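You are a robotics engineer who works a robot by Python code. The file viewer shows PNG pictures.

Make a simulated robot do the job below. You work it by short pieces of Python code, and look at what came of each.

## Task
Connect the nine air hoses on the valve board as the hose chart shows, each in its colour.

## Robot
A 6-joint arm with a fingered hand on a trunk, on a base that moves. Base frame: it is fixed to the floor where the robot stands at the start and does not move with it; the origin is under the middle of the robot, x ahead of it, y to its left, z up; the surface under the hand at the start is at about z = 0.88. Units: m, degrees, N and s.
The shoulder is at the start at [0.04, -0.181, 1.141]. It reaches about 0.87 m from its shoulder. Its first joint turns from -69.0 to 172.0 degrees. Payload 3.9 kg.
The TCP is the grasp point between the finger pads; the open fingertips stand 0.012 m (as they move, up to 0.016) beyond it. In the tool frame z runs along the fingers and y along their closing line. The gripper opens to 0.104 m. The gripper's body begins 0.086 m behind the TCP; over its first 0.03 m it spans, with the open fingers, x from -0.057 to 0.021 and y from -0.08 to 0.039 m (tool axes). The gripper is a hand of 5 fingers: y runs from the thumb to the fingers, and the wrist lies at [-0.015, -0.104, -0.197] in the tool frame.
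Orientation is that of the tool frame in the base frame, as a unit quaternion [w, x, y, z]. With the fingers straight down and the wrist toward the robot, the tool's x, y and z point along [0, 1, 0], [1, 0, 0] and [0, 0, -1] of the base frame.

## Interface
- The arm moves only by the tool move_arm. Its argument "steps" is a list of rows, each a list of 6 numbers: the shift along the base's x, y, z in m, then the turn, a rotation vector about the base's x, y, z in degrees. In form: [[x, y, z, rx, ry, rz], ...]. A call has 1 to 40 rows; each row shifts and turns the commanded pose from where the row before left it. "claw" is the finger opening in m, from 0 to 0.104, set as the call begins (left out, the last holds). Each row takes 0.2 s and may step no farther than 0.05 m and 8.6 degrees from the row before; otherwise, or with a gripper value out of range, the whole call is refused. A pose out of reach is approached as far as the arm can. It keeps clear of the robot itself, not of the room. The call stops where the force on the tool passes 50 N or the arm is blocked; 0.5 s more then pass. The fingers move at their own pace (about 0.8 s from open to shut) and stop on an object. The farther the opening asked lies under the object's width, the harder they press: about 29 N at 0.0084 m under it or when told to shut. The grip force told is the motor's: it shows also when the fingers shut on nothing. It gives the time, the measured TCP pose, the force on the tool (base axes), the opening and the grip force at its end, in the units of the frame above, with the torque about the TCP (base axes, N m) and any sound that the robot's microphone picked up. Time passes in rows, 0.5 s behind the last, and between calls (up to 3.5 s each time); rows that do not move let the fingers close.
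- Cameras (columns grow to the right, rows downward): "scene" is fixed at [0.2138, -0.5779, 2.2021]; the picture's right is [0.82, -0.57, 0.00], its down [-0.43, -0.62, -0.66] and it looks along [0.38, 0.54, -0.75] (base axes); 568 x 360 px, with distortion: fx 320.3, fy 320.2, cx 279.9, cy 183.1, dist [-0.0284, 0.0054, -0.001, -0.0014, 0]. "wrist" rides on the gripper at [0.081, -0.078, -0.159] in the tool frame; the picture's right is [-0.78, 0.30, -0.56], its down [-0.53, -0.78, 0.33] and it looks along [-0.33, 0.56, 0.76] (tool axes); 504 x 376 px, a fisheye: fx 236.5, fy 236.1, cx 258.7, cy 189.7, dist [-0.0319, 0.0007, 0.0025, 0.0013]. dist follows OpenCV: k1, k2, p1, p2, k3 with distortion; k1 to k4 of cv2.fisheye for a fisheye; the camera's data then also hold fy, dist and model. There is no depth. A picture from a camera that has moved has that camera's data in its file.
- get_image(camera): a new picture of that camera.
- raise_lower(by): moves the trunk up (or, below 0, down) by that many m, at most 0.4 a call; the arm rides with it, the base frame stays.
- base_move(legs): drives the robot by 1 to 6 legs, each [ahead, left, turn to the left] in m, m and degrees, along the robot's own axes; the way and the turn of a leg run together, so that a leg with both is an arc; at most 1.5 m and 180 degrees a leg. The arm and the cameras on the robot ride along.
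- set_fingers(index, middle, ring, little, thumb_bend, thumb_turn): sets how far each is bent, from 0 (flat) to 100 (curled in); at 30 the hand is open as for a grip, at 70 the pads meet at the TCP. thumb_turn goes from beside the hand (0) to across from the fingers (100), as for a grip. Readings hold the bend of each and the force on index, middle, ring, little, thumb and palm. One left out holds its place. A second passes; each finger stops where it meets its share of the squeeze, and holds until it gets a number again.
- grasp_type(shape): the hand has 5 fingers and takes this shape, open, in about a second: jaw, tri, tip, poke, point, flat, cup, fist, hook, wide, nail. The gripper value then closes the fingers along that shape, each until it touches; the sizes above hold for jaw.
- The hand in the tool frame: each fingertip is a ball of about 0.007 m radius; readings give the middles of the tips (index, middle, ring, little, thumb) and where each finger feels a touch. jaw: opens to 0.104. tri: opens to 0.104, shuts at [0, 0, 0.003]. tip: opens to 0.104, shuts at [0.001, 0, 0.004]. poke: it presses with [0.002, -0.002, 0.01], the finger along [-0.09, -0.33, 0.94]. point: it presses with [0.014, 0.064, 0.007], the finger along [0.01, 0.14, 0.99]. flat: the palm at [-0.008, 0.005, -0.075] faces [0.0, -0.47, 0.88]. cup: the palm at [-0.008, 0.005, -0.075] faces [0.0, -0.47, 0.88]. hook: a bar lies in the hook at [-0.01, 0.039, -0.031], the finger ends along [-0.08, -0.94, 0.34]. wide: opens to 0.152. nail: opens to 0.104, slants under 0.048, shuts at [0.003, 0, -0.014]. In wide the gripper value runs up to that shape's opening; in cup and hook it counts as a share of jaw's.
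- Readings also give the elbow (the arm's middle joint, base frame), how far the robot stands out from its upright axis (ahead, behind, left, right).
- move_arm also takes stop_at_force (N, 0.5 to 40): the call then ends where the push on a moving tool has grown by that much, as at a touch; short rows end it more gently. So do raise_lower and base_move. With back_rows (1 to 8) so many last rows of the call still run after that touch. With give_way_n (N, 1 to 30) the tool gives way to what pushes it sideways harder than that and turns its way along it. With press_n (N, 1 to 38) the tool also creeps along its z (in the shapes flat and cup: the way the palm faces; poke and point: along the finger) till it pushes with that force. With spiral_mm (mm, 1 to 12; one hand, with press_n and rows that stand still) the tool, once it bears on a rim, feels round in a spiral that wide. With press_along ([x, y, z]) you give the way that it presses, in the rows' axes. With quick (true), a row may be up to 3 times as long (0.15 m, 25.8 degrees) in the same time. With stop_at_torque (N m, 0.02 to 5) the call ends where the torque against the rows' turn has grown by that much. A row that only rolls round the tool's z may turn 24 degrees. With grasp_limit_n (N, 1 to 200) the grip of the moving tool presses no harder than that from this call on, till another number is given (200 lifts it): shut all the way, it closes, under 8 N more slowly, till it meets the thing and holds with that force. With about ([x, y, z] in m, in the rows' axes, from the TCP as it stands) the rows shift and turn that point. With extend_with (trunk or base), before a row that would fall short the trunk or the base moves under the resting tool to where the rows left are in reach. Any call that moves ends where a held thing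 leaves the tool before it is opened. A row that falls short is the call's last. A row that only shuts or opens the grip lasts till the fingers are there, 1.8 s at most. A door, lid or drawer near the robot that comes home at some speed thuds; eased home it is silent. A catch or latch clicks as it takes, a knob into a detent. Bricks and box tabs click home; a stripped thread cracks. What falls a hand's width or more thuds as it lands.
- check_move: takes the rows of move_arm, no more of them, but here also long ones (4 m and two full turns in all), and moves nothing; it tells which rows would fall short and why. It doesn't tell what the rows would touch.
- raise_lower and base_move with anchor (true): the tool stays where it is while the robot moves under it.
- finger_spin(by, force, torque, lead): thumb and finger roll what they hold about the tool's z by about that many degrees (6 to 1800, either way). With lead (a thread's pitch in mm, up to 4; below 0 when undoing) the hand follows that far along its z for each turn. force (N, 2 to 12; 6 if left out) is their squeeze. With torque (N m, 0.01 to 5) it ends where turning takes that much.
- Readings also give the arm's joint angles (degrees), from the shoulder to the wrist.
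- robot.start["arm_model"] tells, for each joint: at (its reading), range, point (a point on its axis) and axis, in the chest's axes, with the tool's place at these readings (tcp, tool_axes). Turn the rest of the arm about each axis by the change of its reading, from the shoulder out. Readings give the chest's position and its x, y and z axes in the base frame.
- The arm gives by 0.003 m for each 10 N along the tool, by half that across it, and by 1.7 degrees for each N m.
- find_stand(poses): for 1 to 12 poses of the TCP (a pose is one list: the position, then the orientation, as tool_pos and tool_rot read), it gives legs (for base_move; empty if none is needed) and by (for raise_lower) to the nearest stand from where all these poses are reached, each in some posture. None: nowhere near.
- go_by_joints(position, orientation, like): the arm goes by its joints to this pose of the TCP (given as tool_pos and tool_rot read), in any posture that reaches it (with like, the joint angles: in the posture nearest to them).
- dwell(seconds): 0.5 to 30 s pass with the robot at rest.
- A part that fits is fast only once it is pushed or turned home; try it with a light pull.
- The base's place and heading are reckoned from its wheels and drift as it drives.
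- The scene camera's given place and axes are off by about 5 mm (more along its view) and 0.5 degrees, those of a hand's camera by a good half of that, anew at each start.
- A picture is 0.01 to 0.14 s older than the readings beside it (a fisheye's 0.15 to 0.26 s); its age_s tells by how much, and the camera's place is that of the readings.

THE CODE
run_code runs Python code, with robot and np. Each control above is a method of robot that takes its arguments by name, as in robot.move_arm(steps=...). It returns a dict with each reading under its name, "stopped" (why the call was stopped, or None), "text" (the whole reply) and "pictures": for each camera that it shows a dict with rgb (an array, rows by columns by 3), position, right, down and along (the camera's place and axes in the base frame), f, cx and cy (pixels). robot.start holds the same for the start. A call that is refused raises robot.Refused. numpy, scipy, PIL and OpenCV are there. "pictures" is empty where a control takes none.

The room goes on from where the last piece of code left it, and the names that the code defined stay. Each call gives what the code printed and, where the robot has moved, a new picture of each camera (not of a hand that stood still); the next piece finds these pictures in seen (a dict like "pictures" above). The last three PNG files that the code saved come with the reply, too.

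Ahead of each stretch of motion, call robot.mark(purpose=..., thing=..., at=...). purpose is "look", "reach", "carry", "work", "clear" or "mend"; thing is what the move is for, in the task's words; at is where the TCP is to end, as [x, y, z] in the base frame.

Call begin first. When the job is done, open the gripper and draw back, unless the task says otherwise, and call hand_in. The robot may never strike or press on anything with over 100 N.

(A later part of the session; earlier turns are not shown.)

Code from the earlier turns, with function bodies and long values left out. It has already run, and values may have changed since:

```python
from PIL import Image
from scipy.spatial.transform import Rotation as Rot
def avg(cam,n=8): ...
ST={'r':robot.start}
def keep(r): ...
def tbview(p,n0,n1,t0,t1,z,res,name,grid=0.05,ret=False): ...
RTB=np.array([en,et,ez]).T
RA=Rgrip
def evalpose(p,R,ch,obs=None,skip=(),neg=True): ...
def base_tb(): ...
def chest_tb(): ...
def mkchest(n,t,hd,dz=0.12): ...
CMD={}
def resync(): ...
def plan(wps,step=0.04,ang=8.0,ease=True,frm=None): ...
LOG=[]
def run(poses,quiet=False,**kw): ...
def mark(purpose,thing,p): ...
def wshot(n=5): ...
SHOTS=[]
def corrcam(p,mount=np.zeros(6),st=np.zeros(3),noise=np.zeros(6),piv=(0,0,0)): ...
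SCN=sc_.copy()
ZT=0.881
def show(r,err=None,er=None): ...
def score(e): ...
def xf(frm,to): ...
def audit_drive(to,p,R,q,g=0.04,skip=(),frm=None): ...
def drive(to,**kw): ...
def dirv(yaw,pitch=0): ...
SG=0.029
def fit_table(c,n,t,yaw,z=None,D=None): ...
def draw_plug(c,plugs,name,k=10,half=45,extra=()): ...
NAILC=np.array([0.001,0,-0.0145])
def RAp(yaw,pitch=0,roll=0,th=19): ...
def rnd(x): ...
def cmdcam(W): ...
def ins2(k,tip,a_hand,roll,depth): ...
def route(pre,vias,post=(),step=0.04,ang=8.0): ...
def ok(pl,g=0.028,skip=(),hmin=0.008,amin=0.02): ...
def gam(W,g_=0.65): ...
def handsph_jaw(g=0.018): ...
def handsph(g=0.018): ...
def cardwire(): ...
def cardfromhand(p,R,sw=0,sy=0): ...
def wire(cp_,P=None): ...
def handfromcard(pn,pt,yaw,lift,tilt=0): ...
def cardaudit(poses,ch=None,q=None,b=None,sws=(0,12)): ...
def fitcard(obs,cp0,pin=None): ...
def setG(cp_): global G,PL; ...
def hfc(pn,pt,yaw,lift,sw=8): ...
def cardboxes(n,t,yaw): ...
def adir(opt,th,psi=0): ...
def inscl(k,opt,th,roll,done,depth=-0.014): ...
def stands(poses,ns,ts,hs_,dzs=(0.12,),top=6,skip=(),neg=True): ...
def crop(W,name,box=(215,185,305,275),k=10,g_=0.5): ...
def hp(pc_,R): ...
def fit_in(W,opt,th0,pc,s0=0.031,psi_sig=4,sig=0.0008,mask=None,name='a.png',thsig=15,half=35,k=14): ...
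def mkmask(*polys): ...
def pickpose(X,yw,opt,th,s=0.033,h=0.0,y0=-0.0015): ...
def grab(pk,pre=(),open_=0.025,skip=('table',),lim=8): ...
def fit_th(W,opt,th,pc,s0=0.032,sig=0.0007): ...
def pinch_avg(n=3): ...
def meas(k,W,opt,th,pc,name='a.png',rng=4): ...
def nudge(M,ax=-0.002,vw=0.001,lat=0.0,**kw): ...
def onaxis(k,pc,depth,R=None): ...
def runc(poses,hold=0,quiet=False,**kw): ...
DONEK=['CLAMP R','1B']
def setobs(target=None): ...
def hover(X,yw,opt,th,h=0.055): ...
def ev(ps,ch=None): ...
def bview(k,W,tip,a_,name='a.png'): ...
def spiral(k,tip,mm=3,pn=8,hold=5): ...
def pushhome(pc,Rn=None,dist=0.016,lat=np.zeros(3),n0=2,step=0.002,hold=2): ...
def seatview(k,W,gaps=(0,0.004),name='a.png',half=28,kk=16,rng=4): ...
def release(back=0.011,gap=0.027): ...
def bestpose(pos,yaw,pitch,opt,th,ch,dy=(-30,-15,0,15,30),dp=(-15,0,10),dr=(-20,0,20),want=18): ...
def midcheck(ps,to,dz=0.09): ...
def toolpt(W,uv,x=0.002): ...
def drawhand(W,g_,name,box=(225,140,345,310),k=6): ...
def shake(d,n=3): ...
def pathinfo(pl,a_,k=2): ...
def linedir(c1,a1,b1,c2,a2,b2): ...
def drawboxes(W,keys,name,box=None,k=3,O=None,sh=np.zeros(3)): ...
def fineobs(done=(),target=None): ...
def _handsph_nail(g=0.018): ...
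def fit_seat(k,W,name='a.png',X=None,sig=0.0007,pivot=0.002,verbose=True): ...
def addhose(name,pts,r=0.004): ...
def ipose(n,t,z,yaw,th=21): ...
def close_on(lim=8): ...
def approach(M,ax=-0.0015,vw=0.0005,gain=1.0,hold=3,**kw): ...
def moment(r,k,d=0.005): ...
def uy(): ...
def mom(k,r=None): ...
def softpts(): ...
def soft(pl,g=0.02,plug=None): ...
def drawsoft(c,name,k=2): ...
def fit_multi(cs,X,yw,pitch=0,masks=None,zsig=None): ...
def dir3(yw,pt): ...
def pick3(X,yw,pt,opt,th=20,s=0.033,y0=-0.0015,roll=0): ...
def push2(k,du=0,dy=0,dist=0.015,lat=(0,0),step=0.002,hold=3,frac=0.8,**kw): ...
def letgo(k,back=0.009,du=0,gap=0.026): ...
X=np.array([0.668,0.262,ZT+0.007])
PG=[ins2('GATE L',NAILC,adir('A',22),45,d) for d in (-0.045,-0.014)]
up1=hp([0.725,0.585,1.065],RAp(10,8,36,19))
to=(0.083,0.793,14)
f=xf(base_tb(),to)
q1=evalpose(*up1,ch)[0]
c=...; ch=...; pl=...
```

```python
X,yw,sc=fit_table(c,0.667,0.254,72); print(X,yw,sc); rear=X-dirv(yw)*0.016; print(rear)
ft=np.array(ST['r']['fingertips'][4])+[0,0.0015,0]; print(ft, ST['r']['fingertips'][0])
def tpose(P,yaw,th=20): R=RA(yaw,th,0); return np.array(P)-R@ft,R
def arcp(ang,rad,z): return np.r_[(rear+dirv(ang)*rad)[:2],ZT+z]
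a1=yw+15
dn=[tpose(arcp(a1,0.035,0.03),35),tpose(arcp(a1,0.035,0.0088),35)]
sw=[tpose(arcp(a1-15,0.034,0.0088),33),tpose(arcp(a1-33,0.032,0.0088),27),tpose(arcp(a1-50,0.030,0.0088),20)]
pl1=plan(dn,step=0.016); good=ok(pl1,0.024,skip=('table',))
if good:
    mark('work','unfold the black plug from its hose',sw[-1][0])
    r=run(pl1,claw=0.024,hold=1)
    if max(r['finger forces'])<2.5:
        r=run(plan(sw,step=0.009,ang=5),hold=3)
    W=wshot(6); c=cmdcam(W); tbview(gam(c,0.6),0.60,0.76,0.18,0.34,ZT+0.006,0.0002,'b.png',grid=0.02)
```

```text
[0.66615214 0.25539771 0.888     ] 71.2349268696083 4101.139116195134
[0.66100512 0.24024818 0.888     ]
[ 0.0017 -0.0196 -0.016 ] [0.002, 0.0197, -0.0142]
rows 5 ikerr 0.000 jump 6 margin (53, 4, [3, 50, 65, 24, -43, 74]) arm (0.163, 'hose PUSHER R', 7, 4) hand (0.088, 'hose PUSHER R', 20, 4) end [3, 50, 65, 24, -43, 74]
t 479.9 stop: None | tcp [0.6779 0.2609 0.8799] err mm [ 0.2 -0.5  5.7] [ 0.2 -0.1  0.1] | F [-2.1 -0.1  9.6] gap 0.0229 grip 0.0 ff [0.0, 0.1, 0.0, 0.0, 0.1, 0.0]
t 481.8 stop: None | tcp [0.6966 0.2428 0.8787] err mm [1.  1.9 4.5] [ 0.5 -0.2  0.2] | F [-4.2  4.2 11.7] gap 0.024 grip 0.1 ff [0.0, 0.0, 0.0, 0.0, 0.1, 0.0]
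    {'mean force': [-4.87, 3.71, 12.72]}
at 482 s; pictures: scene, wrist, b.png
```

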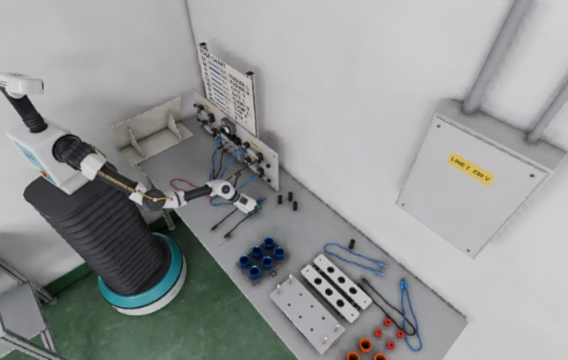

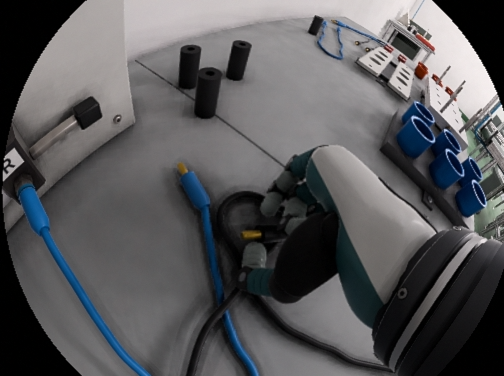

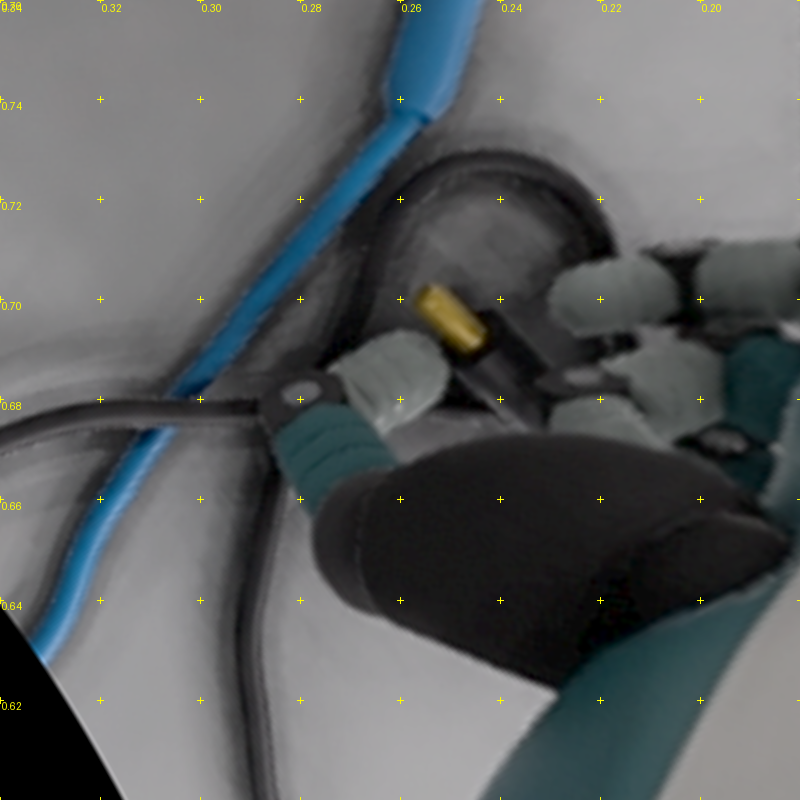

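```python
p0=CMD['p']+[0,0,0.0015]; R0=CMD['R']
pl=plan([(p0+dirv(168)*0.055,R0)],step=0.012)
mark('mend','unfold the black plug from its hose',pl[-1][0])
r=runc(pl,hold=2)
r=run(plan([(CMD['p']+[0,0,0.03],R0)],step=0.015),hold=3)
W=wshot(6); c=cmdcam(W); tbview(gam(c,0.6),0.58,0.76,0.17,0.35,ZT+0.006,0.0002,'b.png',grid=0.02)
```

```text
t 483.7 stop: None | tcp [0.6463 0.2522 0.8789] err mm [ 4.2 -0.7  1.9] [0. 0. 0.] | F [ 3.3 -1.9 10.3] gap 0.0248 grip 0.1 ff [0.0, 0.0, 0.0, 0.0, 0.1, 0.0]
    {'mean force': [4.12, -1.45, 9.81]}
t 485.3 stop: None | tcp [0.6416 0.2536 0.9041] err mm [-0.4  0.7 -2.9] [-0.4 -0.2 -0.1] | F [0.7 0.6 0.1] gap 0.0249 grip 0.0 ff [0.1, 0.0, 0.1, 0.0, 0.0, 0.0]
    {'mean force': [0.11, 0.22, 0.01]}
at 485 s; pictures: scene, wrist, b.png
```

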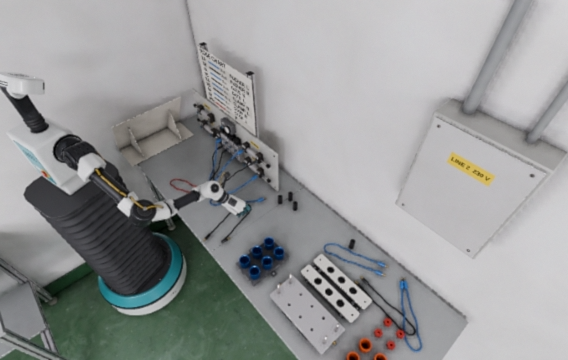

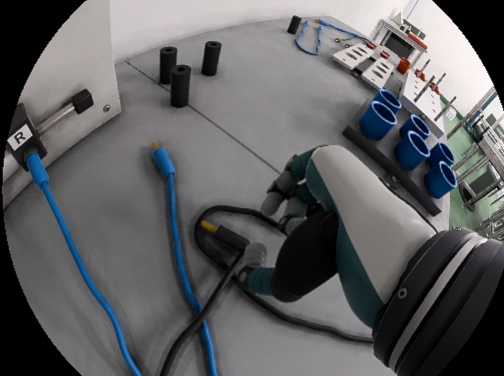

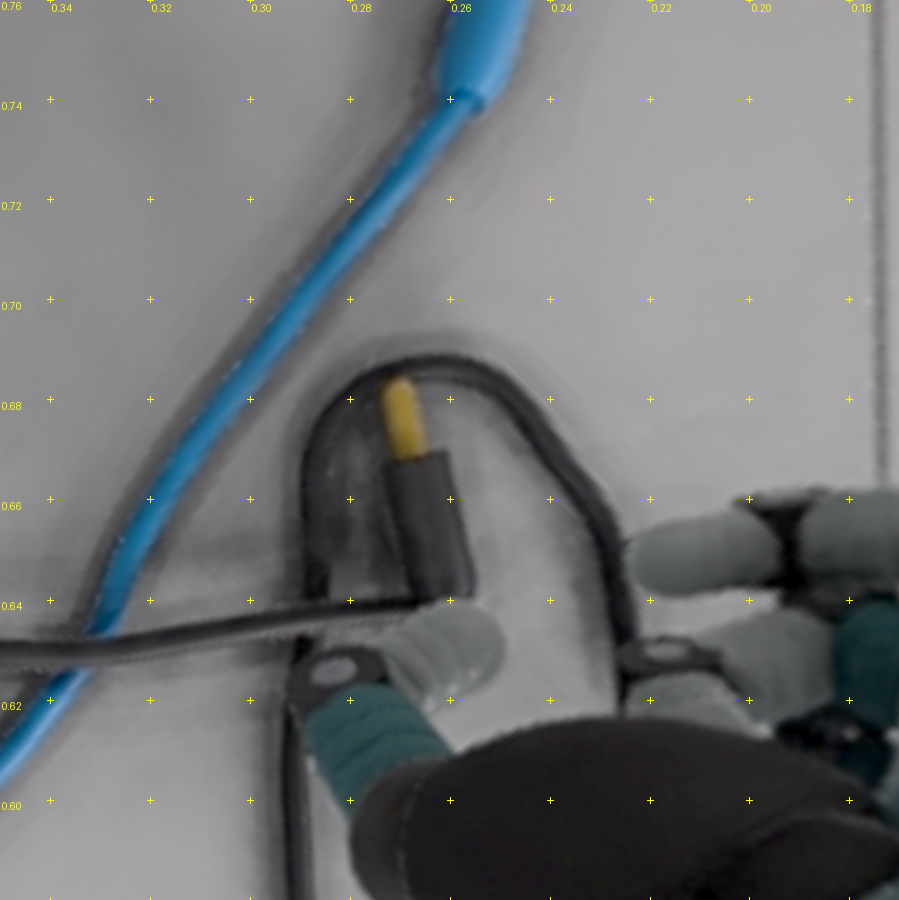

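```python
X,yw,sc=fit_table(c,0.655,0.265,10); print(X,yw,sc)
pk=pickpose(X,yw,'A',21,s=0.0305); pk=(pk[0]+[0,-0.0005,0],pk[1])
mark('reach','black hose plug for GATE L',pk[0])
pl=plan([(pk[0]+[0,0,0.018],pk[1]),(pk[0]+[0,0,0.004],pk[1])],step=0.012,ang=6)
if ok(pl,0.022,skip=('table',)):
    r=run(pl,claw=0.020,hold=3)
    W=wshot(4); c2=cmdcam(W); X2,yw2,sc=fit_table(c2,X[0],X[1],yw); print(X2,yw2,sc)
    tbview(gam(c2,0.6),0.61,0.71,0.21,0.31,ZT+0.007,0.0002,'b.png',grid=0.02)
    if np.linalg.norm(X2-X)<0.003 and r['mean force'][2]<1.5: r=close_on()
```

```text
[0.65471921 0.26463422 0.888     ] 13.256826270265726 4729.744981487267
rows 5 ikerr 0.000 jump 4 margin (49, 4, [2, 46, 70, 8, -57, 102]) arm (0.16, 'hose PUSHER R', 6, 4) hand (0.079, 'hose PUSHER R', 20, 4) end [2, 46, 70, 8, -57, 102]
t 487.0 stop: None | tcp [0.6583 0.2632 0.8779] err mm [ 0.5 -0.2 -0.2] [ 0.   0.3 -0.2] | F [-0.6  0.2  5.5] gap 0.0194 grip 0.0 ff [0.0, 0.2, 0.0, 0.1, 0.0, 0.0]
    {'mean force': [-0.19, -0.05, 4.05]}
[0.65402892 0.26431037 0.888     ] 18.804156351961026 4640.28328116955
at 487 s; pictures: scene, wrist, b.png
```

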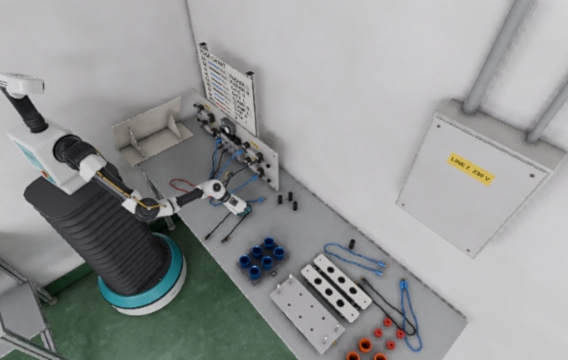

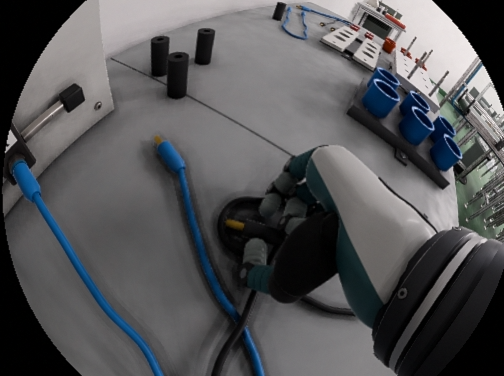

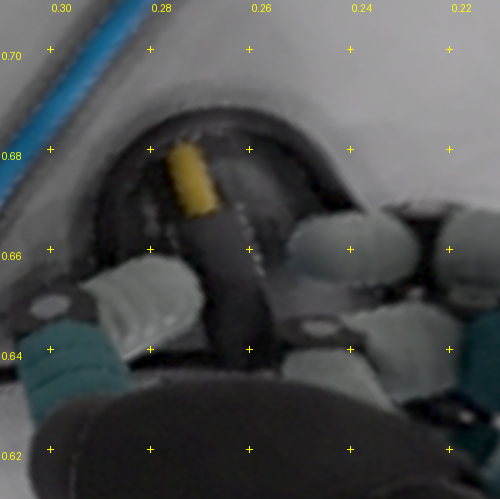

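```python
Rn=RA(16,21,3); pc_=CMD['p']+CMD['R']@NAILC
r=run([(pc_+[0,0,0.0015]-Rn@NAILC,Rn)],claw=0.013,hold=1)
r=run([],hold=5,press_n=3,press_along=[0,0,-1]); print('z',(CMD['p']+CMD['R']@NAILC)[2]-ZT,[(CMD['p']+CMD['R']@np.array(f)-[0,0,ZT]).round(4) for f in (r['fingertips'][0],r['fingertips'][4])])
W=wshot(4); c2=cmdcam(W); tbview(gam(c2,0.6),0.61,0.71,0.21,0.31,ZT+0.007,0.00015,'b.png',grid=0.02)
```

```text
t 487.9 stop: None | tcp [0.6594 0.2632 0.8768] err mm [ 1.7 -0.9 -2.8] [-0.1 -0.3 -0.2] | F [0.2 0.3 2.8] gap 0.0126 grip 7.2 ff [7.9, 0.0, 0.0, 0.0, 7.9, 0.0]
    {'touch': [[-0.0014, 0.0064, -0.0097], None, None, None, [0.0012, -0.0056, -0.0101]]}
t 489.5 stop: None | tcp [0.659  0.2631 0.877 ] err mm [ 0.9 -0.8 -1.7] [-0.1 -0.2 -0.1] | F [0.  0.  2.5] gap 0.0102 grip 0.8 ff [0.6, 0.0, 0.0, 0.0, 0.7, 0.0]
    {'mean force': [0.4, -0.03, 3.05], 'touch': [[0.0022, 0.006, -0.0115], None, None, None, [0.0007, -0.0068, -0.0113]]}
z 0.009861844172007417 [array([0.6602, 0.2498, 0.0096]), array([0.6519, 0.274 , 0.0115])]
at 490 s; pictures: scene, wrist, b.png
```

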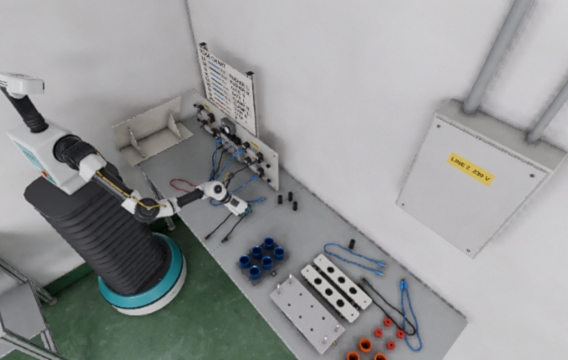

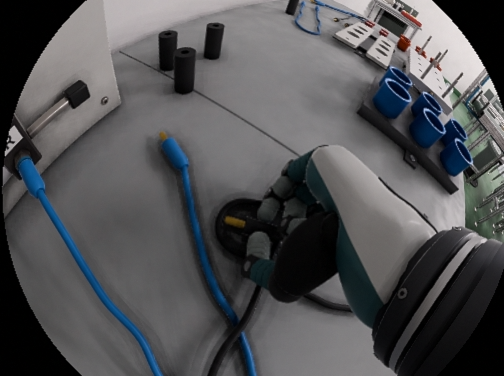

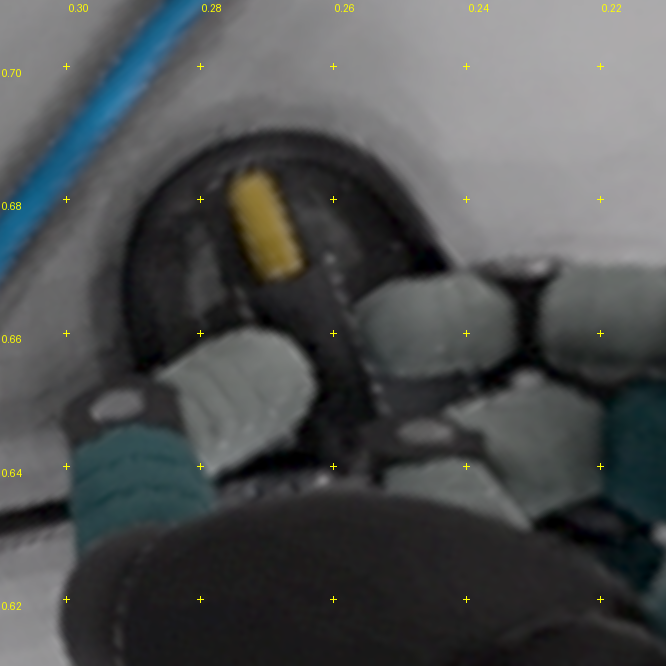

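```python
for L in LOG[-8:]:
    p=RTB.T@np.array(L['tool_pos']); F=RTB.T@np.array(L.get('mean force',L['wrist_force'])); T=RTB.T@np.array(L['torque'])
    q_=L['tool_rot']; R=RTB.T@Rot.from_quat([q_[1],q_[2],q_[3],q_[0]]).as_matrix()
    if F[2]>2:
        r0=np.cross(F,T)/(F@F); r1=r0+F*((ZT+0.005-p[2])-r0[2])/F[2]
        print(L['time_s'],F.round(1),T.round(2),'contact',(p+r1).round(4),'thumb',(p+R@L['fingertips'][4]).round(4),'index',(p+R@L['fingertips'][0]).round(4))
crop(W,'a.png',box=(205,175,325,295),k=8,g_=0.45)
```

```text
479.9 [-2.1 -0.1  9.6] [0.25 0.2  0.07] contact [0.6554 0.2876 0.886 ] thumb [0.6646 0.2757 0.8952] index [0.6862 0.2432 0.8926]
481.8 [-4.4  4.2 12.7] [0.36 0.17 0.08] contact [0.6808 0.2739 0.886 ] thumb [0.6861 0.2618 0.8934] index [0.7    0.2235 0.8913]
483.7 [ 3.9 -1.9  9.8] [ 0.33  0.23 -0.12] contact [0.6267 0.2852 0.886 ] thumb [0.6365 0.2703 0.8944] index [0.6496 0.233  0.8916]
487.0 [-0.2 -0.   4. ] [0.1  0.11 0.01] contact [0.6308 0.2885 0.886 ] thumb [0.6526 0.2804 0.8925] index [0.6605 0.2461 0.8901]
487.9 [0.2 0.3 2.8] [ 0.02 -0.    0.01] contact [0.6613 0.2709 0.886 ] thumb [0.6541 0.2732 0.8938] index [0.6601 0.2499 0.8907]
489.5 [ 0.4 -0.1  3. ] [-0.04  0.   -0.03] contact [0.659  0.2513 0.886 ] thumb [0.6519 0.274  0.8925] index [0.6602 0.2498 0.8906]
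at 490 s; pictures: a.png
```

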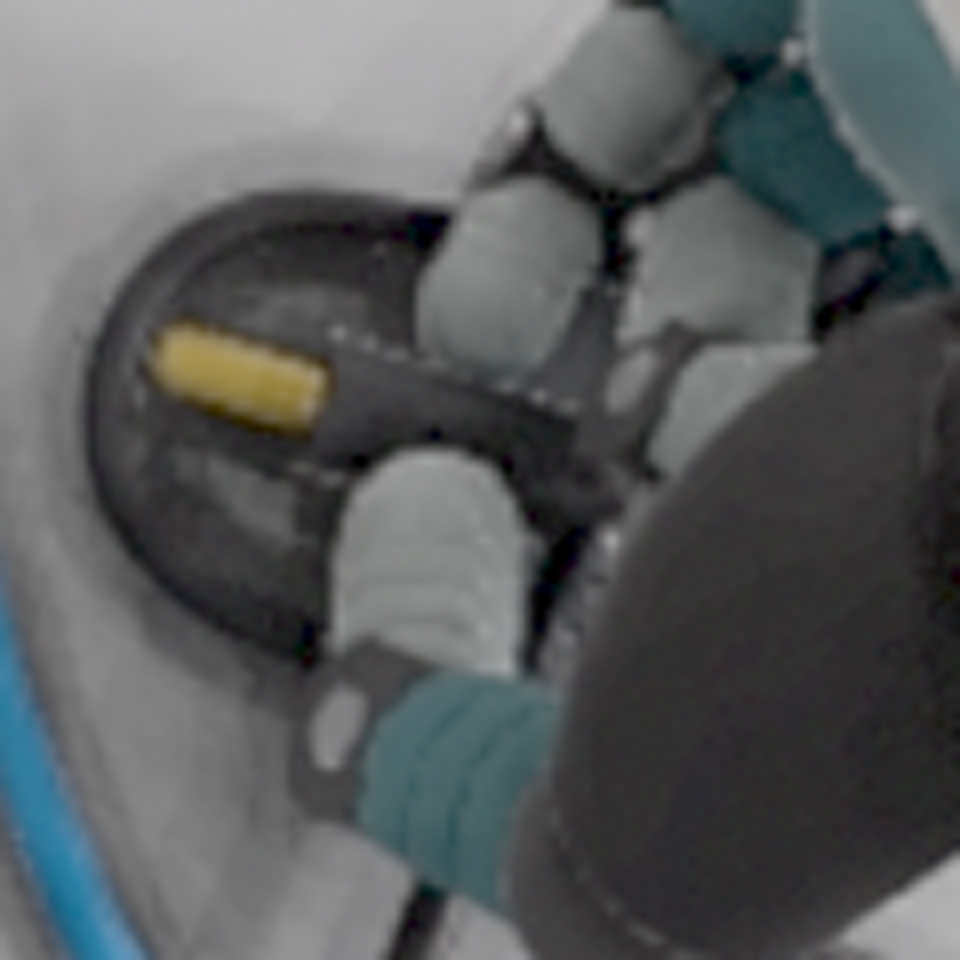

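```python
r=run([],hold=3,claw=0,grasp_limit_n=6,press_n=2,press_along=[0,0,-1])
c0=CMD['p']+CMD['R']@NAILC; R1=RA(10,20.5,0); tgt=np.array([0.718,0.213,ZT+0.0105])
wp=[(CMD['p']+[0,0,0.016],CMD['R']),(tgt+[-0.008,0.007,0.017]-R1@NAILC,R1),(tgt+[0,0,0.001]-R1@NAILC,R1)]
pl=plan(wp,step=0.014)
if 0.004<r['finger_gap']<0.012 and ok(pl,0.016,skip=('table',)):
    mark('mend','black hose plug set clear of the loop',wp[-1][0])
    r=run(pl,hold=1); r=run([],hold=3,claw=0.019)
    W=wshot(4); c2=cmdcam(W); X,yw,sc=fit_table(c2,0.716,0.213,12); print(X,yw,sc,(CMD['p']+CMD['R']@NAILC).round(4))
    tbview(gam(c2,0.6),0.66,0.78,0.16,0.28,ZT+0.007,0.00015,'b.png',grid=0.02)
```

```text
t 490.8 stop: None | tcp [0.6593 0.2631 0.8772] err mm [0.2 0.1 0.2] [0. 0. 0.] | F [-1.2 -1.   0.3] gap 0.0101 grip 5.8 ff [4.1, 0.1, 0.0, 0.0, 4.1, 0.1]
    {'mean force': [-0.25, -0.07, 2.23], 'touch': [[-0.0003, 0.0074, -0.0086], None, None, None, [0.0009, -0.0061, -0.0102]]}
rows 9 ikerr 0.000 jump 9 margin (26, 8, [35, 40, 28, -1, -43, 86]) arm (0.085, 'hose PUSHER R', 7, 8) hand (0.048, 'hose PUSHER R', 20, 8) end [35, 40, 28, -1, -43, 86]
t 493.9 stop: None | tcp [0.7209 0.2147 0.8769] err mm [-1.2  1.  -1.7] [0.2 0.5 0.1] | F [-0.   0.5  0.1] gap 0.0099 grip 5.9 ff [4.0, 0.1, 0.0, 0.0, 4.4, 0.0]
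    {'touch': [[-0.0003, 0.0067, -0.0089], None, None, None, [0.001, -0.0061, -0.0099]]}
t 495.2 stop: None | tcp [0.7205 0.2148 0.8772] err mm [-1.2  0.8 -0.9] [0.1 0.3 0.1] | F [-0.9 -0.5  0.4] gap 0.0173 grip 0.2 ff [0.0, 0.0, 0.1, 0.1, 0.1, 0.0]
    {'mean force': [-0.13, 0.25, 0.47]}
[0.71977571 0.21174939 0.888     ] 12.114071873743786 1684.3714741395772 [0.7174 0.2135 0.8918]
at 495 s; pictures: scene, wrist, b.png
```

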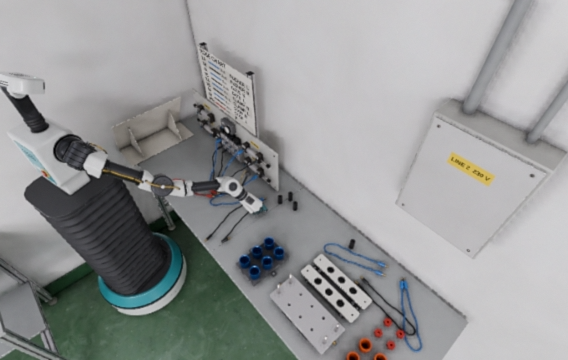

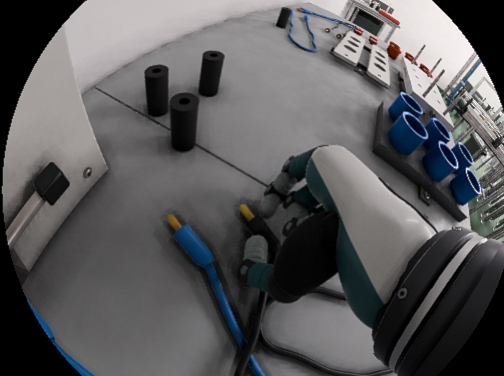

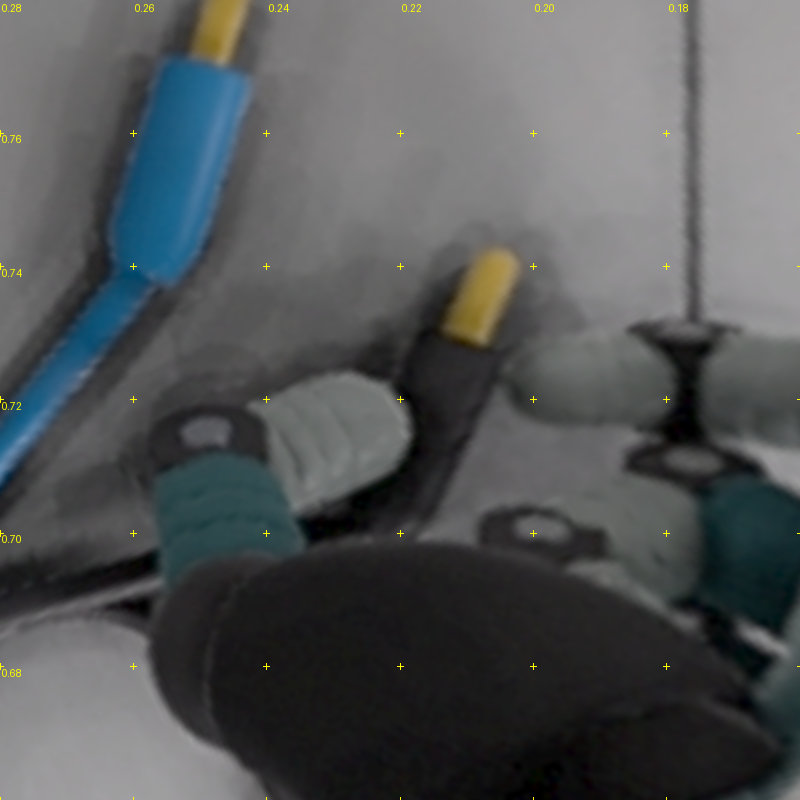

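```python
X,yw,sc=fit_table(c2,0.716,0.215,-22); print(X,yw,sc)
pk=pickpose(X,yw+3,'A',20.5,s=0.032); ev([pk])
pl=plan([(pk[0]+[0,0,0.003],pk[1])],step=0.01,ang=8)
if ok(pl,0.022,skip=('table',)):
    mark('reach','black hose plug for GATE L',pk[0])
    r=run(pl,hold=3); W=wshot(4); c2=cmdcam(W); X2,yw2,sc=fit_table(c2,X[0],X[1],yw); print(X2,yw2,sc)
    tbview(gam(c2,0.6),0.66,0.78,0.16,0.28,ZT+0.007,0.0002,'b.png',grid=0.02)
    if np.linalg.norm(X2-X)<0.003 and abs(yw2-yw)<10: r=close_on()
```

```text
[0.71574839 0.21711842 0.888     ] -25.69083475149386 4678.558820538802
-99 None (-0.0, 'table', 0)
rows 6 ikerr 0.040 jump 12 margin (-1, 3, [56, 35, 1, -26, -42, 115]) arm (0.045, 'hose PUSHER R', 7, 3) hand (0.025, 'hose PUSHER R', 19, 5) end [54, 34, 1, -24, -52, 120]
NOT OK ['would fall short: row 4, 5 (row 4: the arm is stretched; short by 0.001 m and 6.0 degrees; the last pose is in reach with the trunk moved by -0.15 m; with extend_with the robot looks for a place from which the rows are in reach)']
at 495 s; pictures: scene, wrist
```

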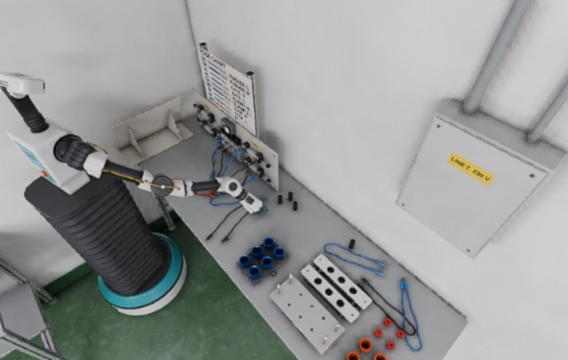

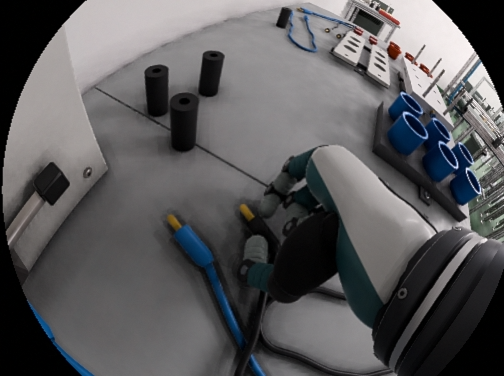

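```python
cur=(CMD['p'],CMD['R'])
for hd in (22,25,27):
    ch2=mkchest(0.083,0.795,hd,0.18); print(hd,[score(evalpose(*P,ch2)) for P in (cur,pk,(pk[0]+[0,0,0.05],pk[1]),(pk[0]+[-0.02,0.05,0.1],pk[1]),*PG)])
to=(0.083,0.795,26.5); print(midcheck(cur,to,0.18))
```

```text
22 [7, -99, -99, 25, 11, 12]
25 [14, -99, -1, 24, 14, 16]
27 [18, -99, 5, 24, 16, 18]
[-99, -1, 10, 17]
at 495 s; pictures: none, as the robot has not moved
```

```python
ch=chest_tb(); print(ch[0],mkchest(*base_tb(),0.18)[0],ST['r']['trunk travel left (down, up)'])
for hd in (16.7,26.5):
  for dz in (0.12,0.09,0.06):
    ch2=mkchest(0.083,0.795,hd,dz); print(hd,dz,[score(evalpose(*P,ch2)) for P in (cur,pk,(pk[0]+[0,0,0.05],pk[1]))])
```

```text
[0.05879908 0.77955549 1.3252    ] [0.04511081 0.7792334  1.3281    ] [-0.428, 0.029]
16.7 0.12 [27, -99, 12]
16.7 0.09 [35, 11, 21]
16.7 0.06 [42, 21, 26]
26.5 0.12 [39, 17, 29]
26.5 0.09 [13, 28, 27]
26.5 0.06 [-99, 30, 24]
at 495 s; pictures: none, as the robot has not moved
```

```python
mark('reach','black hose plug for GATE L',pk[0])
r=keep(robot.raise_lower(by=-0.11,anchor=True)); resync(); show(r); ch=chest_tb()
W=wshot(4); c2=cmdcam(W); X,yw,sc=fit_table(c2,X[0],X[1],yw); print(X,yw,sc)
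pk=pickpose(X,yw+3,'A',20.5,s=0.032); ev([pk])
pl=plan([(pk[0]+[0,0,0.003],pk[1])],step=0.01,ang=8)
if ok(pl,0.022,skip=('table',)):
    r=run(pl,hold=3); W=wshot(4); c2=cmdcam(W); X2,yw2,sc=fit_table(c2,X[0],X[1],yw); print(X2,yw2,sc)
    tbview(gam(c2,0.6),0.66,0.78,0.16,0.28,ZT+0.007,0.0002,'b.png',grid=0.02)
    if np.linalg.norm(X2-X)<0.003 and abs(yw2-yw)<10: r=close_on()
```

```text
t 497.6 stop: None | tcp [0.7202 0.2142 0.8791] err mm None None | F [-0.1 -0.3  0.7] gap 0.0195 grip 0.1 ff [0.1, 0.0, 0.0, 0.0, 0.3, 0.1]
    {'touch': [None, None, None, None, [-0.0032, -0.014, -0.0115]]}
[0.71739467 0.21731243 0.888     ] -25.165984217283214 1422.3124616594691
20 ([44, 41, 41, -11, -79, 110], (0.024, 'hose PUSHER R', 7)) (-0.0, 'table', 0)
rows 6 ikerr 0.000 jump 5 margin (35, 5, [43, 41, 41, -11, -80, 110]) arm (0.023, 'hose PUSHER R', 7, 5) hand (0.025, 'hose PUSHER R', 19, 5) end [43, 41, 41, -11, -80, 110]
t 500.1 stop: None | tcp [0.7203 0.2158 0.8772] err mm [2.4 0.3 0.1] [-0.1 -0.   0.3] | F [ 0.7 -0.3 -0.3] gap 0.0188 grip 0.1 ff [0.2, 0.1, 0.0, 0.1, 0.2, 0.0]
    {'mean force': [-0.04, -0.2, 0.17]}
[0.71462082 0.21782439 0.888     ] -26.191525145641283 1873.9379470105066
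t 501.1 stop: None | tcp [0.7199 0.2145 0.872 ] err mm None None | F [-0.3  0.3  3.4] gap 0.0189 grip 0.1 ff [0.9, 0.0, 0.0, 0.0, 2.6, 0.0]
    {'mean force': [0.06, 0.33, 1.29], 'touch': [[-0.0004, 0.018, -0.0094], None, None, None, [-0.0019, -0.0188, -0.0079]]}
pinch z 0.8859
t 502.5 stop: None | tcp [0.7204 0.2135 0.8718] err mm [ 0.5 -1.  -0.2] [ 0.2  0.1 -0.1] | F [0.3 0.7 2.7] gap 0.0101 grip 8.0 ff [7.3, 0.0, 0.0, 0.1, 4.4, 0.0]
    {'mean force': [0.1, -0.1, 2.13], 'touch': [[0.002, 0.009, -0.0127], None, None, None, [-0.0004, -0.0065, -0.016]]}
at 503 s; pictures: scene, wrist, b.png
```

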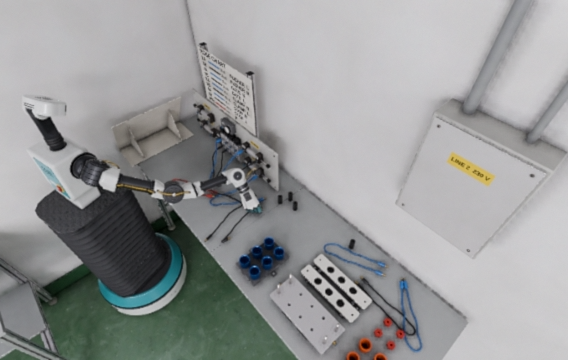

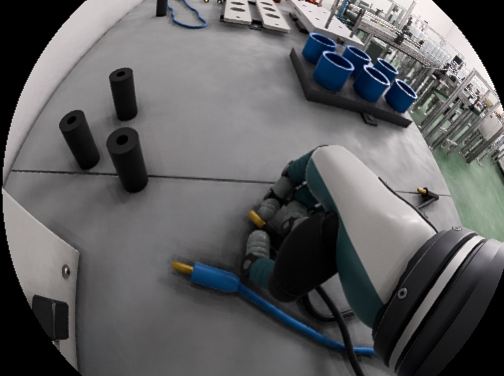

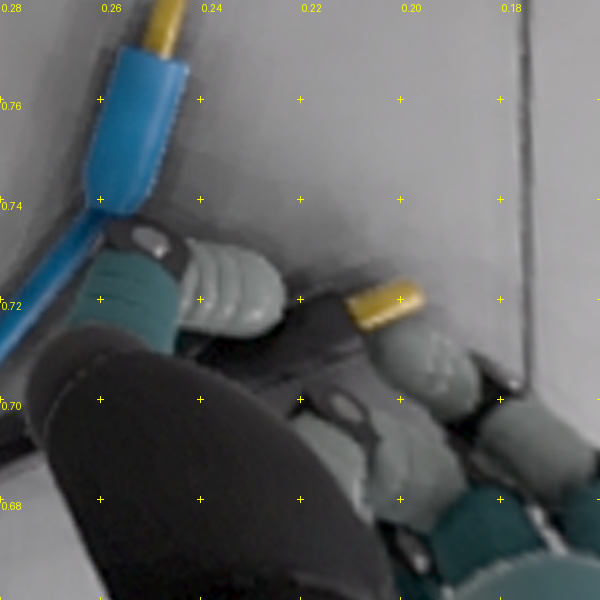

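```python
W=wshot(6); c2=cmdcam(W); tbview(gam(c2,0.5),0.66,0.78,0.16,0.28,ZT+0.007,0.00015,'b.png',grid=0.02)
res=[fit_table(c2,0.712+dn,0.222+dt,y_) for y_ in (-35,-50,-65) for dn,dt in ((0,0),(-0.004,0))]
X,yw,sc=max(res,key=lambda z:z[2]); print(X,yw,sc)
draw_plug(gam(c2,0.6),[(X+dirv(yw)*SG,dirv(yw))],'a.png',half=35,k=12)
print([(CMD['p']+CMD['R']@np.array(f)).round(4) for f in (ST['r']['fingertips'][0],ST['r']['fingertips'][4])])
```

```text
[0.70663012 0.22509024 0.888     ] -44.5425023551456 3959.2926656826457
[array([0.7141, 0.2038, 0.8864]), array([0.7218, 0.2258, 0.8884])]
at 509 s; pictures: b.png, a.png
```

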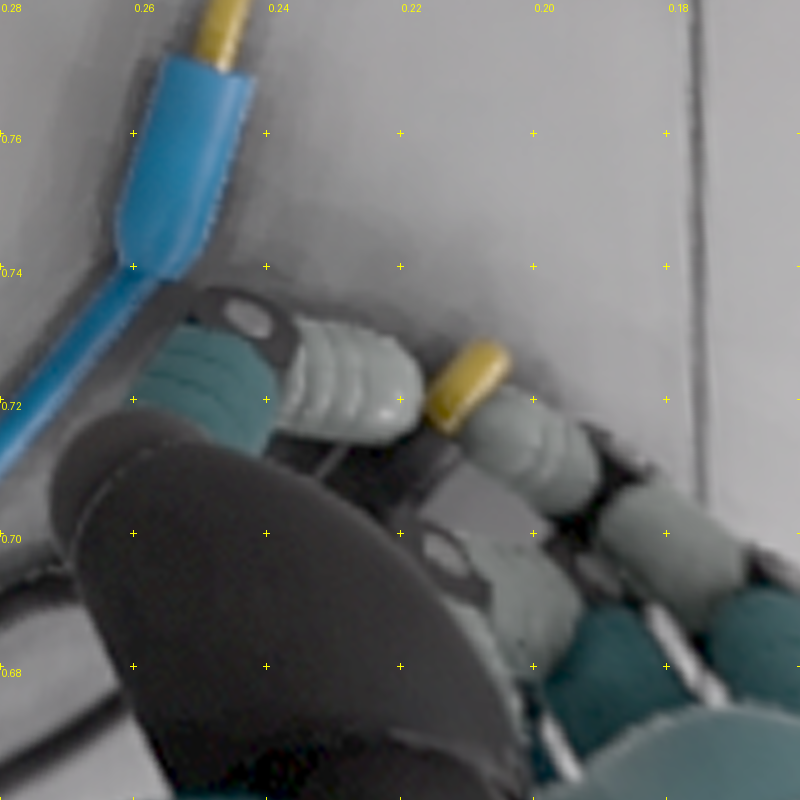

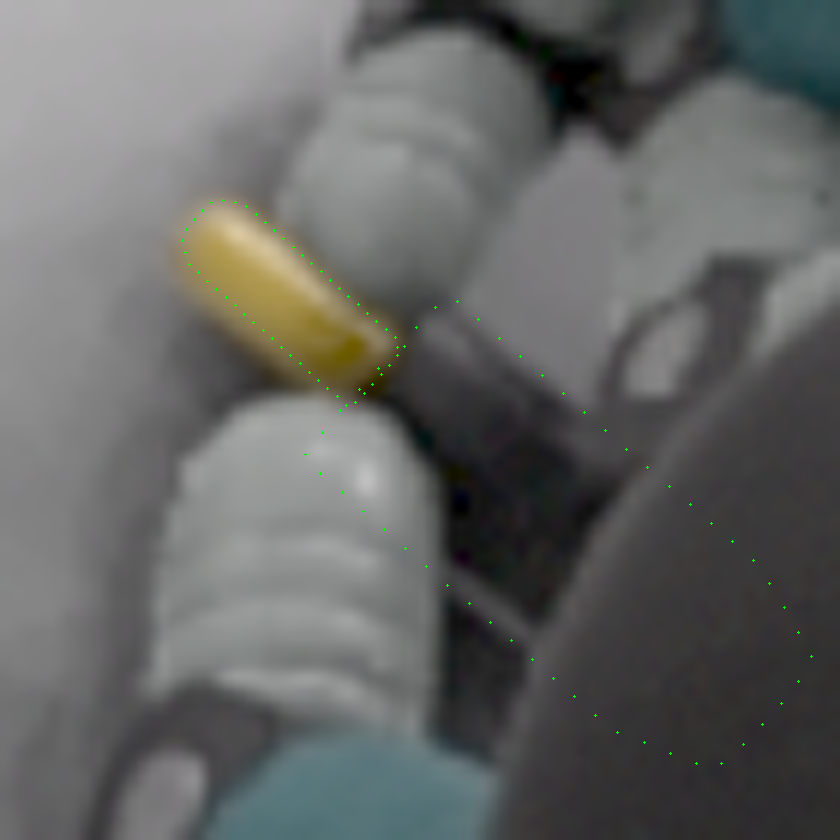

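```python
Xs=np.array([0.703,0.222,ZT+0.007])
PB=[pickpose(Xs,-65,'B',20,s=0.029),hover(Xs,-65,'B',20,h=0.05)]
print([(roll,rnd(inscl('GATE L','B',22,roll,DONEK,depth=-0.013))) for roll in (-50,-40,-30,-20,-10,0,10)])
for hd in (8,16.7,26.5):
  for dz in (0.07,0.13,0.18):
    ch2=mkchest(0.09,0.795,hd,dz); print(hd,dz,[score(evalpose(*P,ch2)) for P in PB],[score(evalpose(*ins2('GATE L',NAILC,adir('B',22),roll,-0.02),ch2)) for roll in (-40,-25,-10)])
ev(PB); ev([pickpose(Xs,y_,'A',20) for y_ in (-35,-45,-55)])
```

```text
[(-50, (-0.012, 'cardface', 18)), (-40, (0.007, 'cardface', 18)), (-30, (0.005, 'cap GATE L', 13)), (-20, (0.002, 'cap GATE L', 13)), (-10, (0.002, 'cap GATE L', 13)), (0, (0.004, 'cap GATE L', 13)), (10, (0.003, 'cap GATE L', 9))]
8 0.07 [33, 26] [-99, -99, -99]
8 0.13 [-99, -99] [-99, -99, -99]
8 0.18 [-99, -99] [-99, -99, -99]
16.7 0.07 [42, 37] [-99, 0, 11]
16.7 0.13 [26, 23] [-99, -99, 11]
16.7 0.18 [-99, -99] [-99, -99, -99]
26.5 0.07 [-99, -99] [5, 16, 18]
26.5 0.13 [35, 32] [-99, 17, 21]
26.5 0.18 [-99, -99] [-99, 6, 21]
40 ([17, 65, 61, 70, -50, -44], (0.126, 'cups', 6)) (-0.001, 'table', 0)
35 ([28, 66, 55, 68, -58, -49], (0.152, 'cups', 6)) (0.049, 'table', 0)
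11 ([50, 39, 32, -16, -84, 120], (0.011, 'hose PUSHER R', 7)) (-0.0, 'table', 0)
-99 None (-0.014, 'hose PUSHER R', 19)
-99 None (-0.032, 'hose PUSHER R', 19)
at 509 s; pictures: none, as the robot has not moved
```

```python
ims=[]
for w_ in SHOTS[-4:]:
    ims.append(tbview(gam(cmdcam(w_),0.5),0.64,0.78,0.18,0.32,ZT+0.007,0.0003,None,grid=0.02,ret=True)); print(w_['r']['time_s'])
J=Image.new('RGB',(sum(i.width for i in ims),ims[0].height))
for i,I in enumerate(ims): J.paste(I,(i*I.width,0))
J.save('a.png')
S=avg('scene',8); cs_=corrcam(S,SCN); tbview(gam(cs_,0.8),0.36,0.90,0.0,0.80,ZT+0.004,0.0007,'b.png')
```

```text
495.2
497.6
500.1
502.5
at 510 s; pictures: a.png, b.png
```

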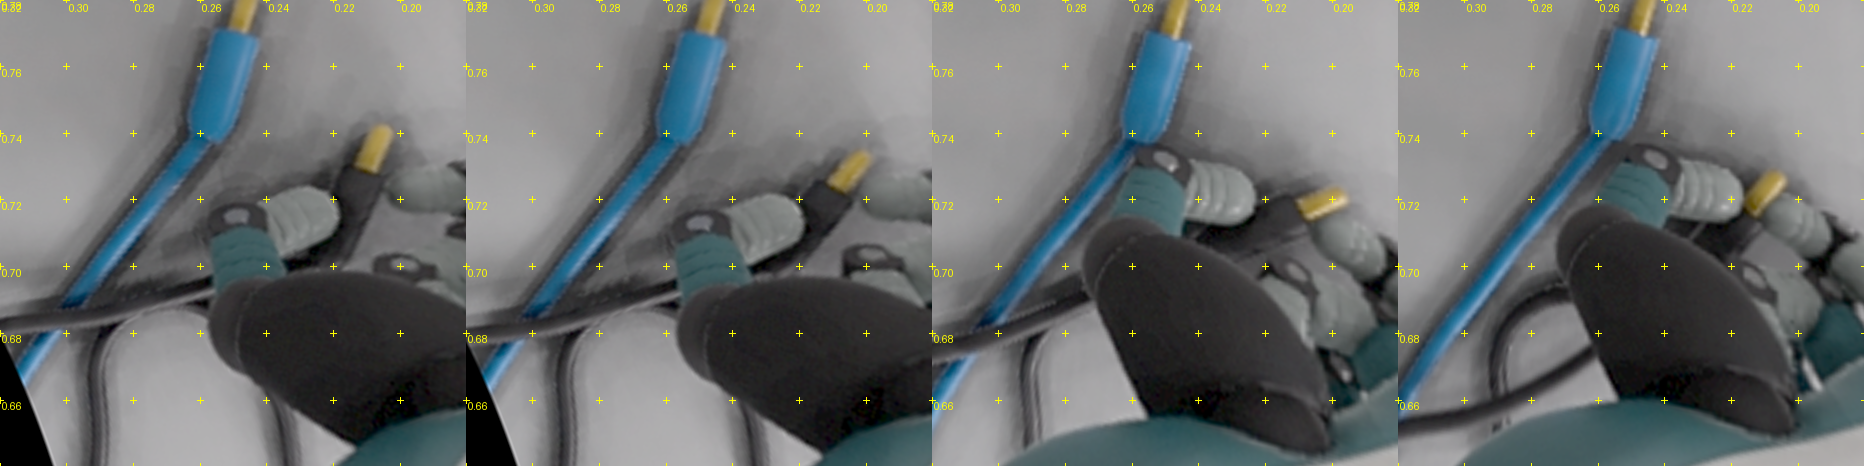

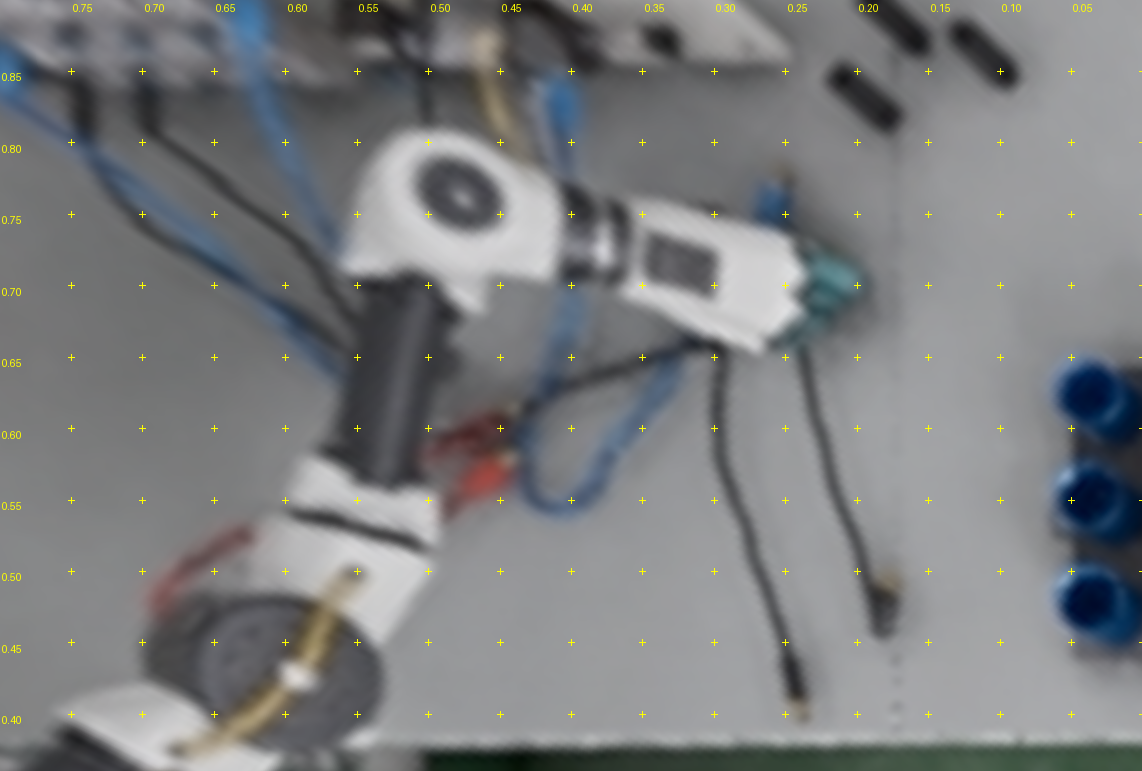

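```python
mark('mend','black hose plug to clear bench near GATE L',[0.68,0.80,0.885])
r=run([],hold=3,claw=0,grasp_limit_n=14)
Rn=RA(-15,20.5,0); c0=CMD['p']+CMD['R']@NAILC
r=run(plan([(c0+[-0.006,0.012,0.025]-Rn@NAILC,Rn)],step=0.01),hold=3); print(r['fingertips'][0],r['fingertips'][4])
W=wshot(5); crop(W,'a.png',box=(205,175,325,295),k=8,g_=0.5)
```

```text
t 510.4 stop: None | tcp [0.7202 0.2138 0.8716] err mm [-0.2  0.2 -0.2] [0. 0. 0.] | F [ 1.2 -0.   2.5] gap 0.0074 grip 13.4 ff [12.0, 0.0, 0.1, 0.0, 10.7, 0.0]
    {'mean force': [0.39, 0.66, 2.12], 'touch': [[0.0035, 0.0056, -0.0144], None, None, None, [0.0019, -0.0049, -0.0153]]}
t 512.0 stop: None | tcp [0.7137 0.2279 0.8979] err mm [-0.8  1.8  1.2] [-0.2 -0.2 -0.2] | F [-0.1  0.6  0. ] gap 0.0059 grip 6.4 ff [4.8, 0.0, 0.0, 0.1, 4.6, 0.0]
    {'mean force': [0.04, -0.23, -0.5], 'touch': [[0.0037, 0.0061, -0.0121], None, None, None, [0.002, -0.0052, -0.0124]]}
[0.0043, 0.0098, -0.0129] [0.0042, -0.0105, -0.0149]
at 513 s; pictures: scene, wrist, a.png
```

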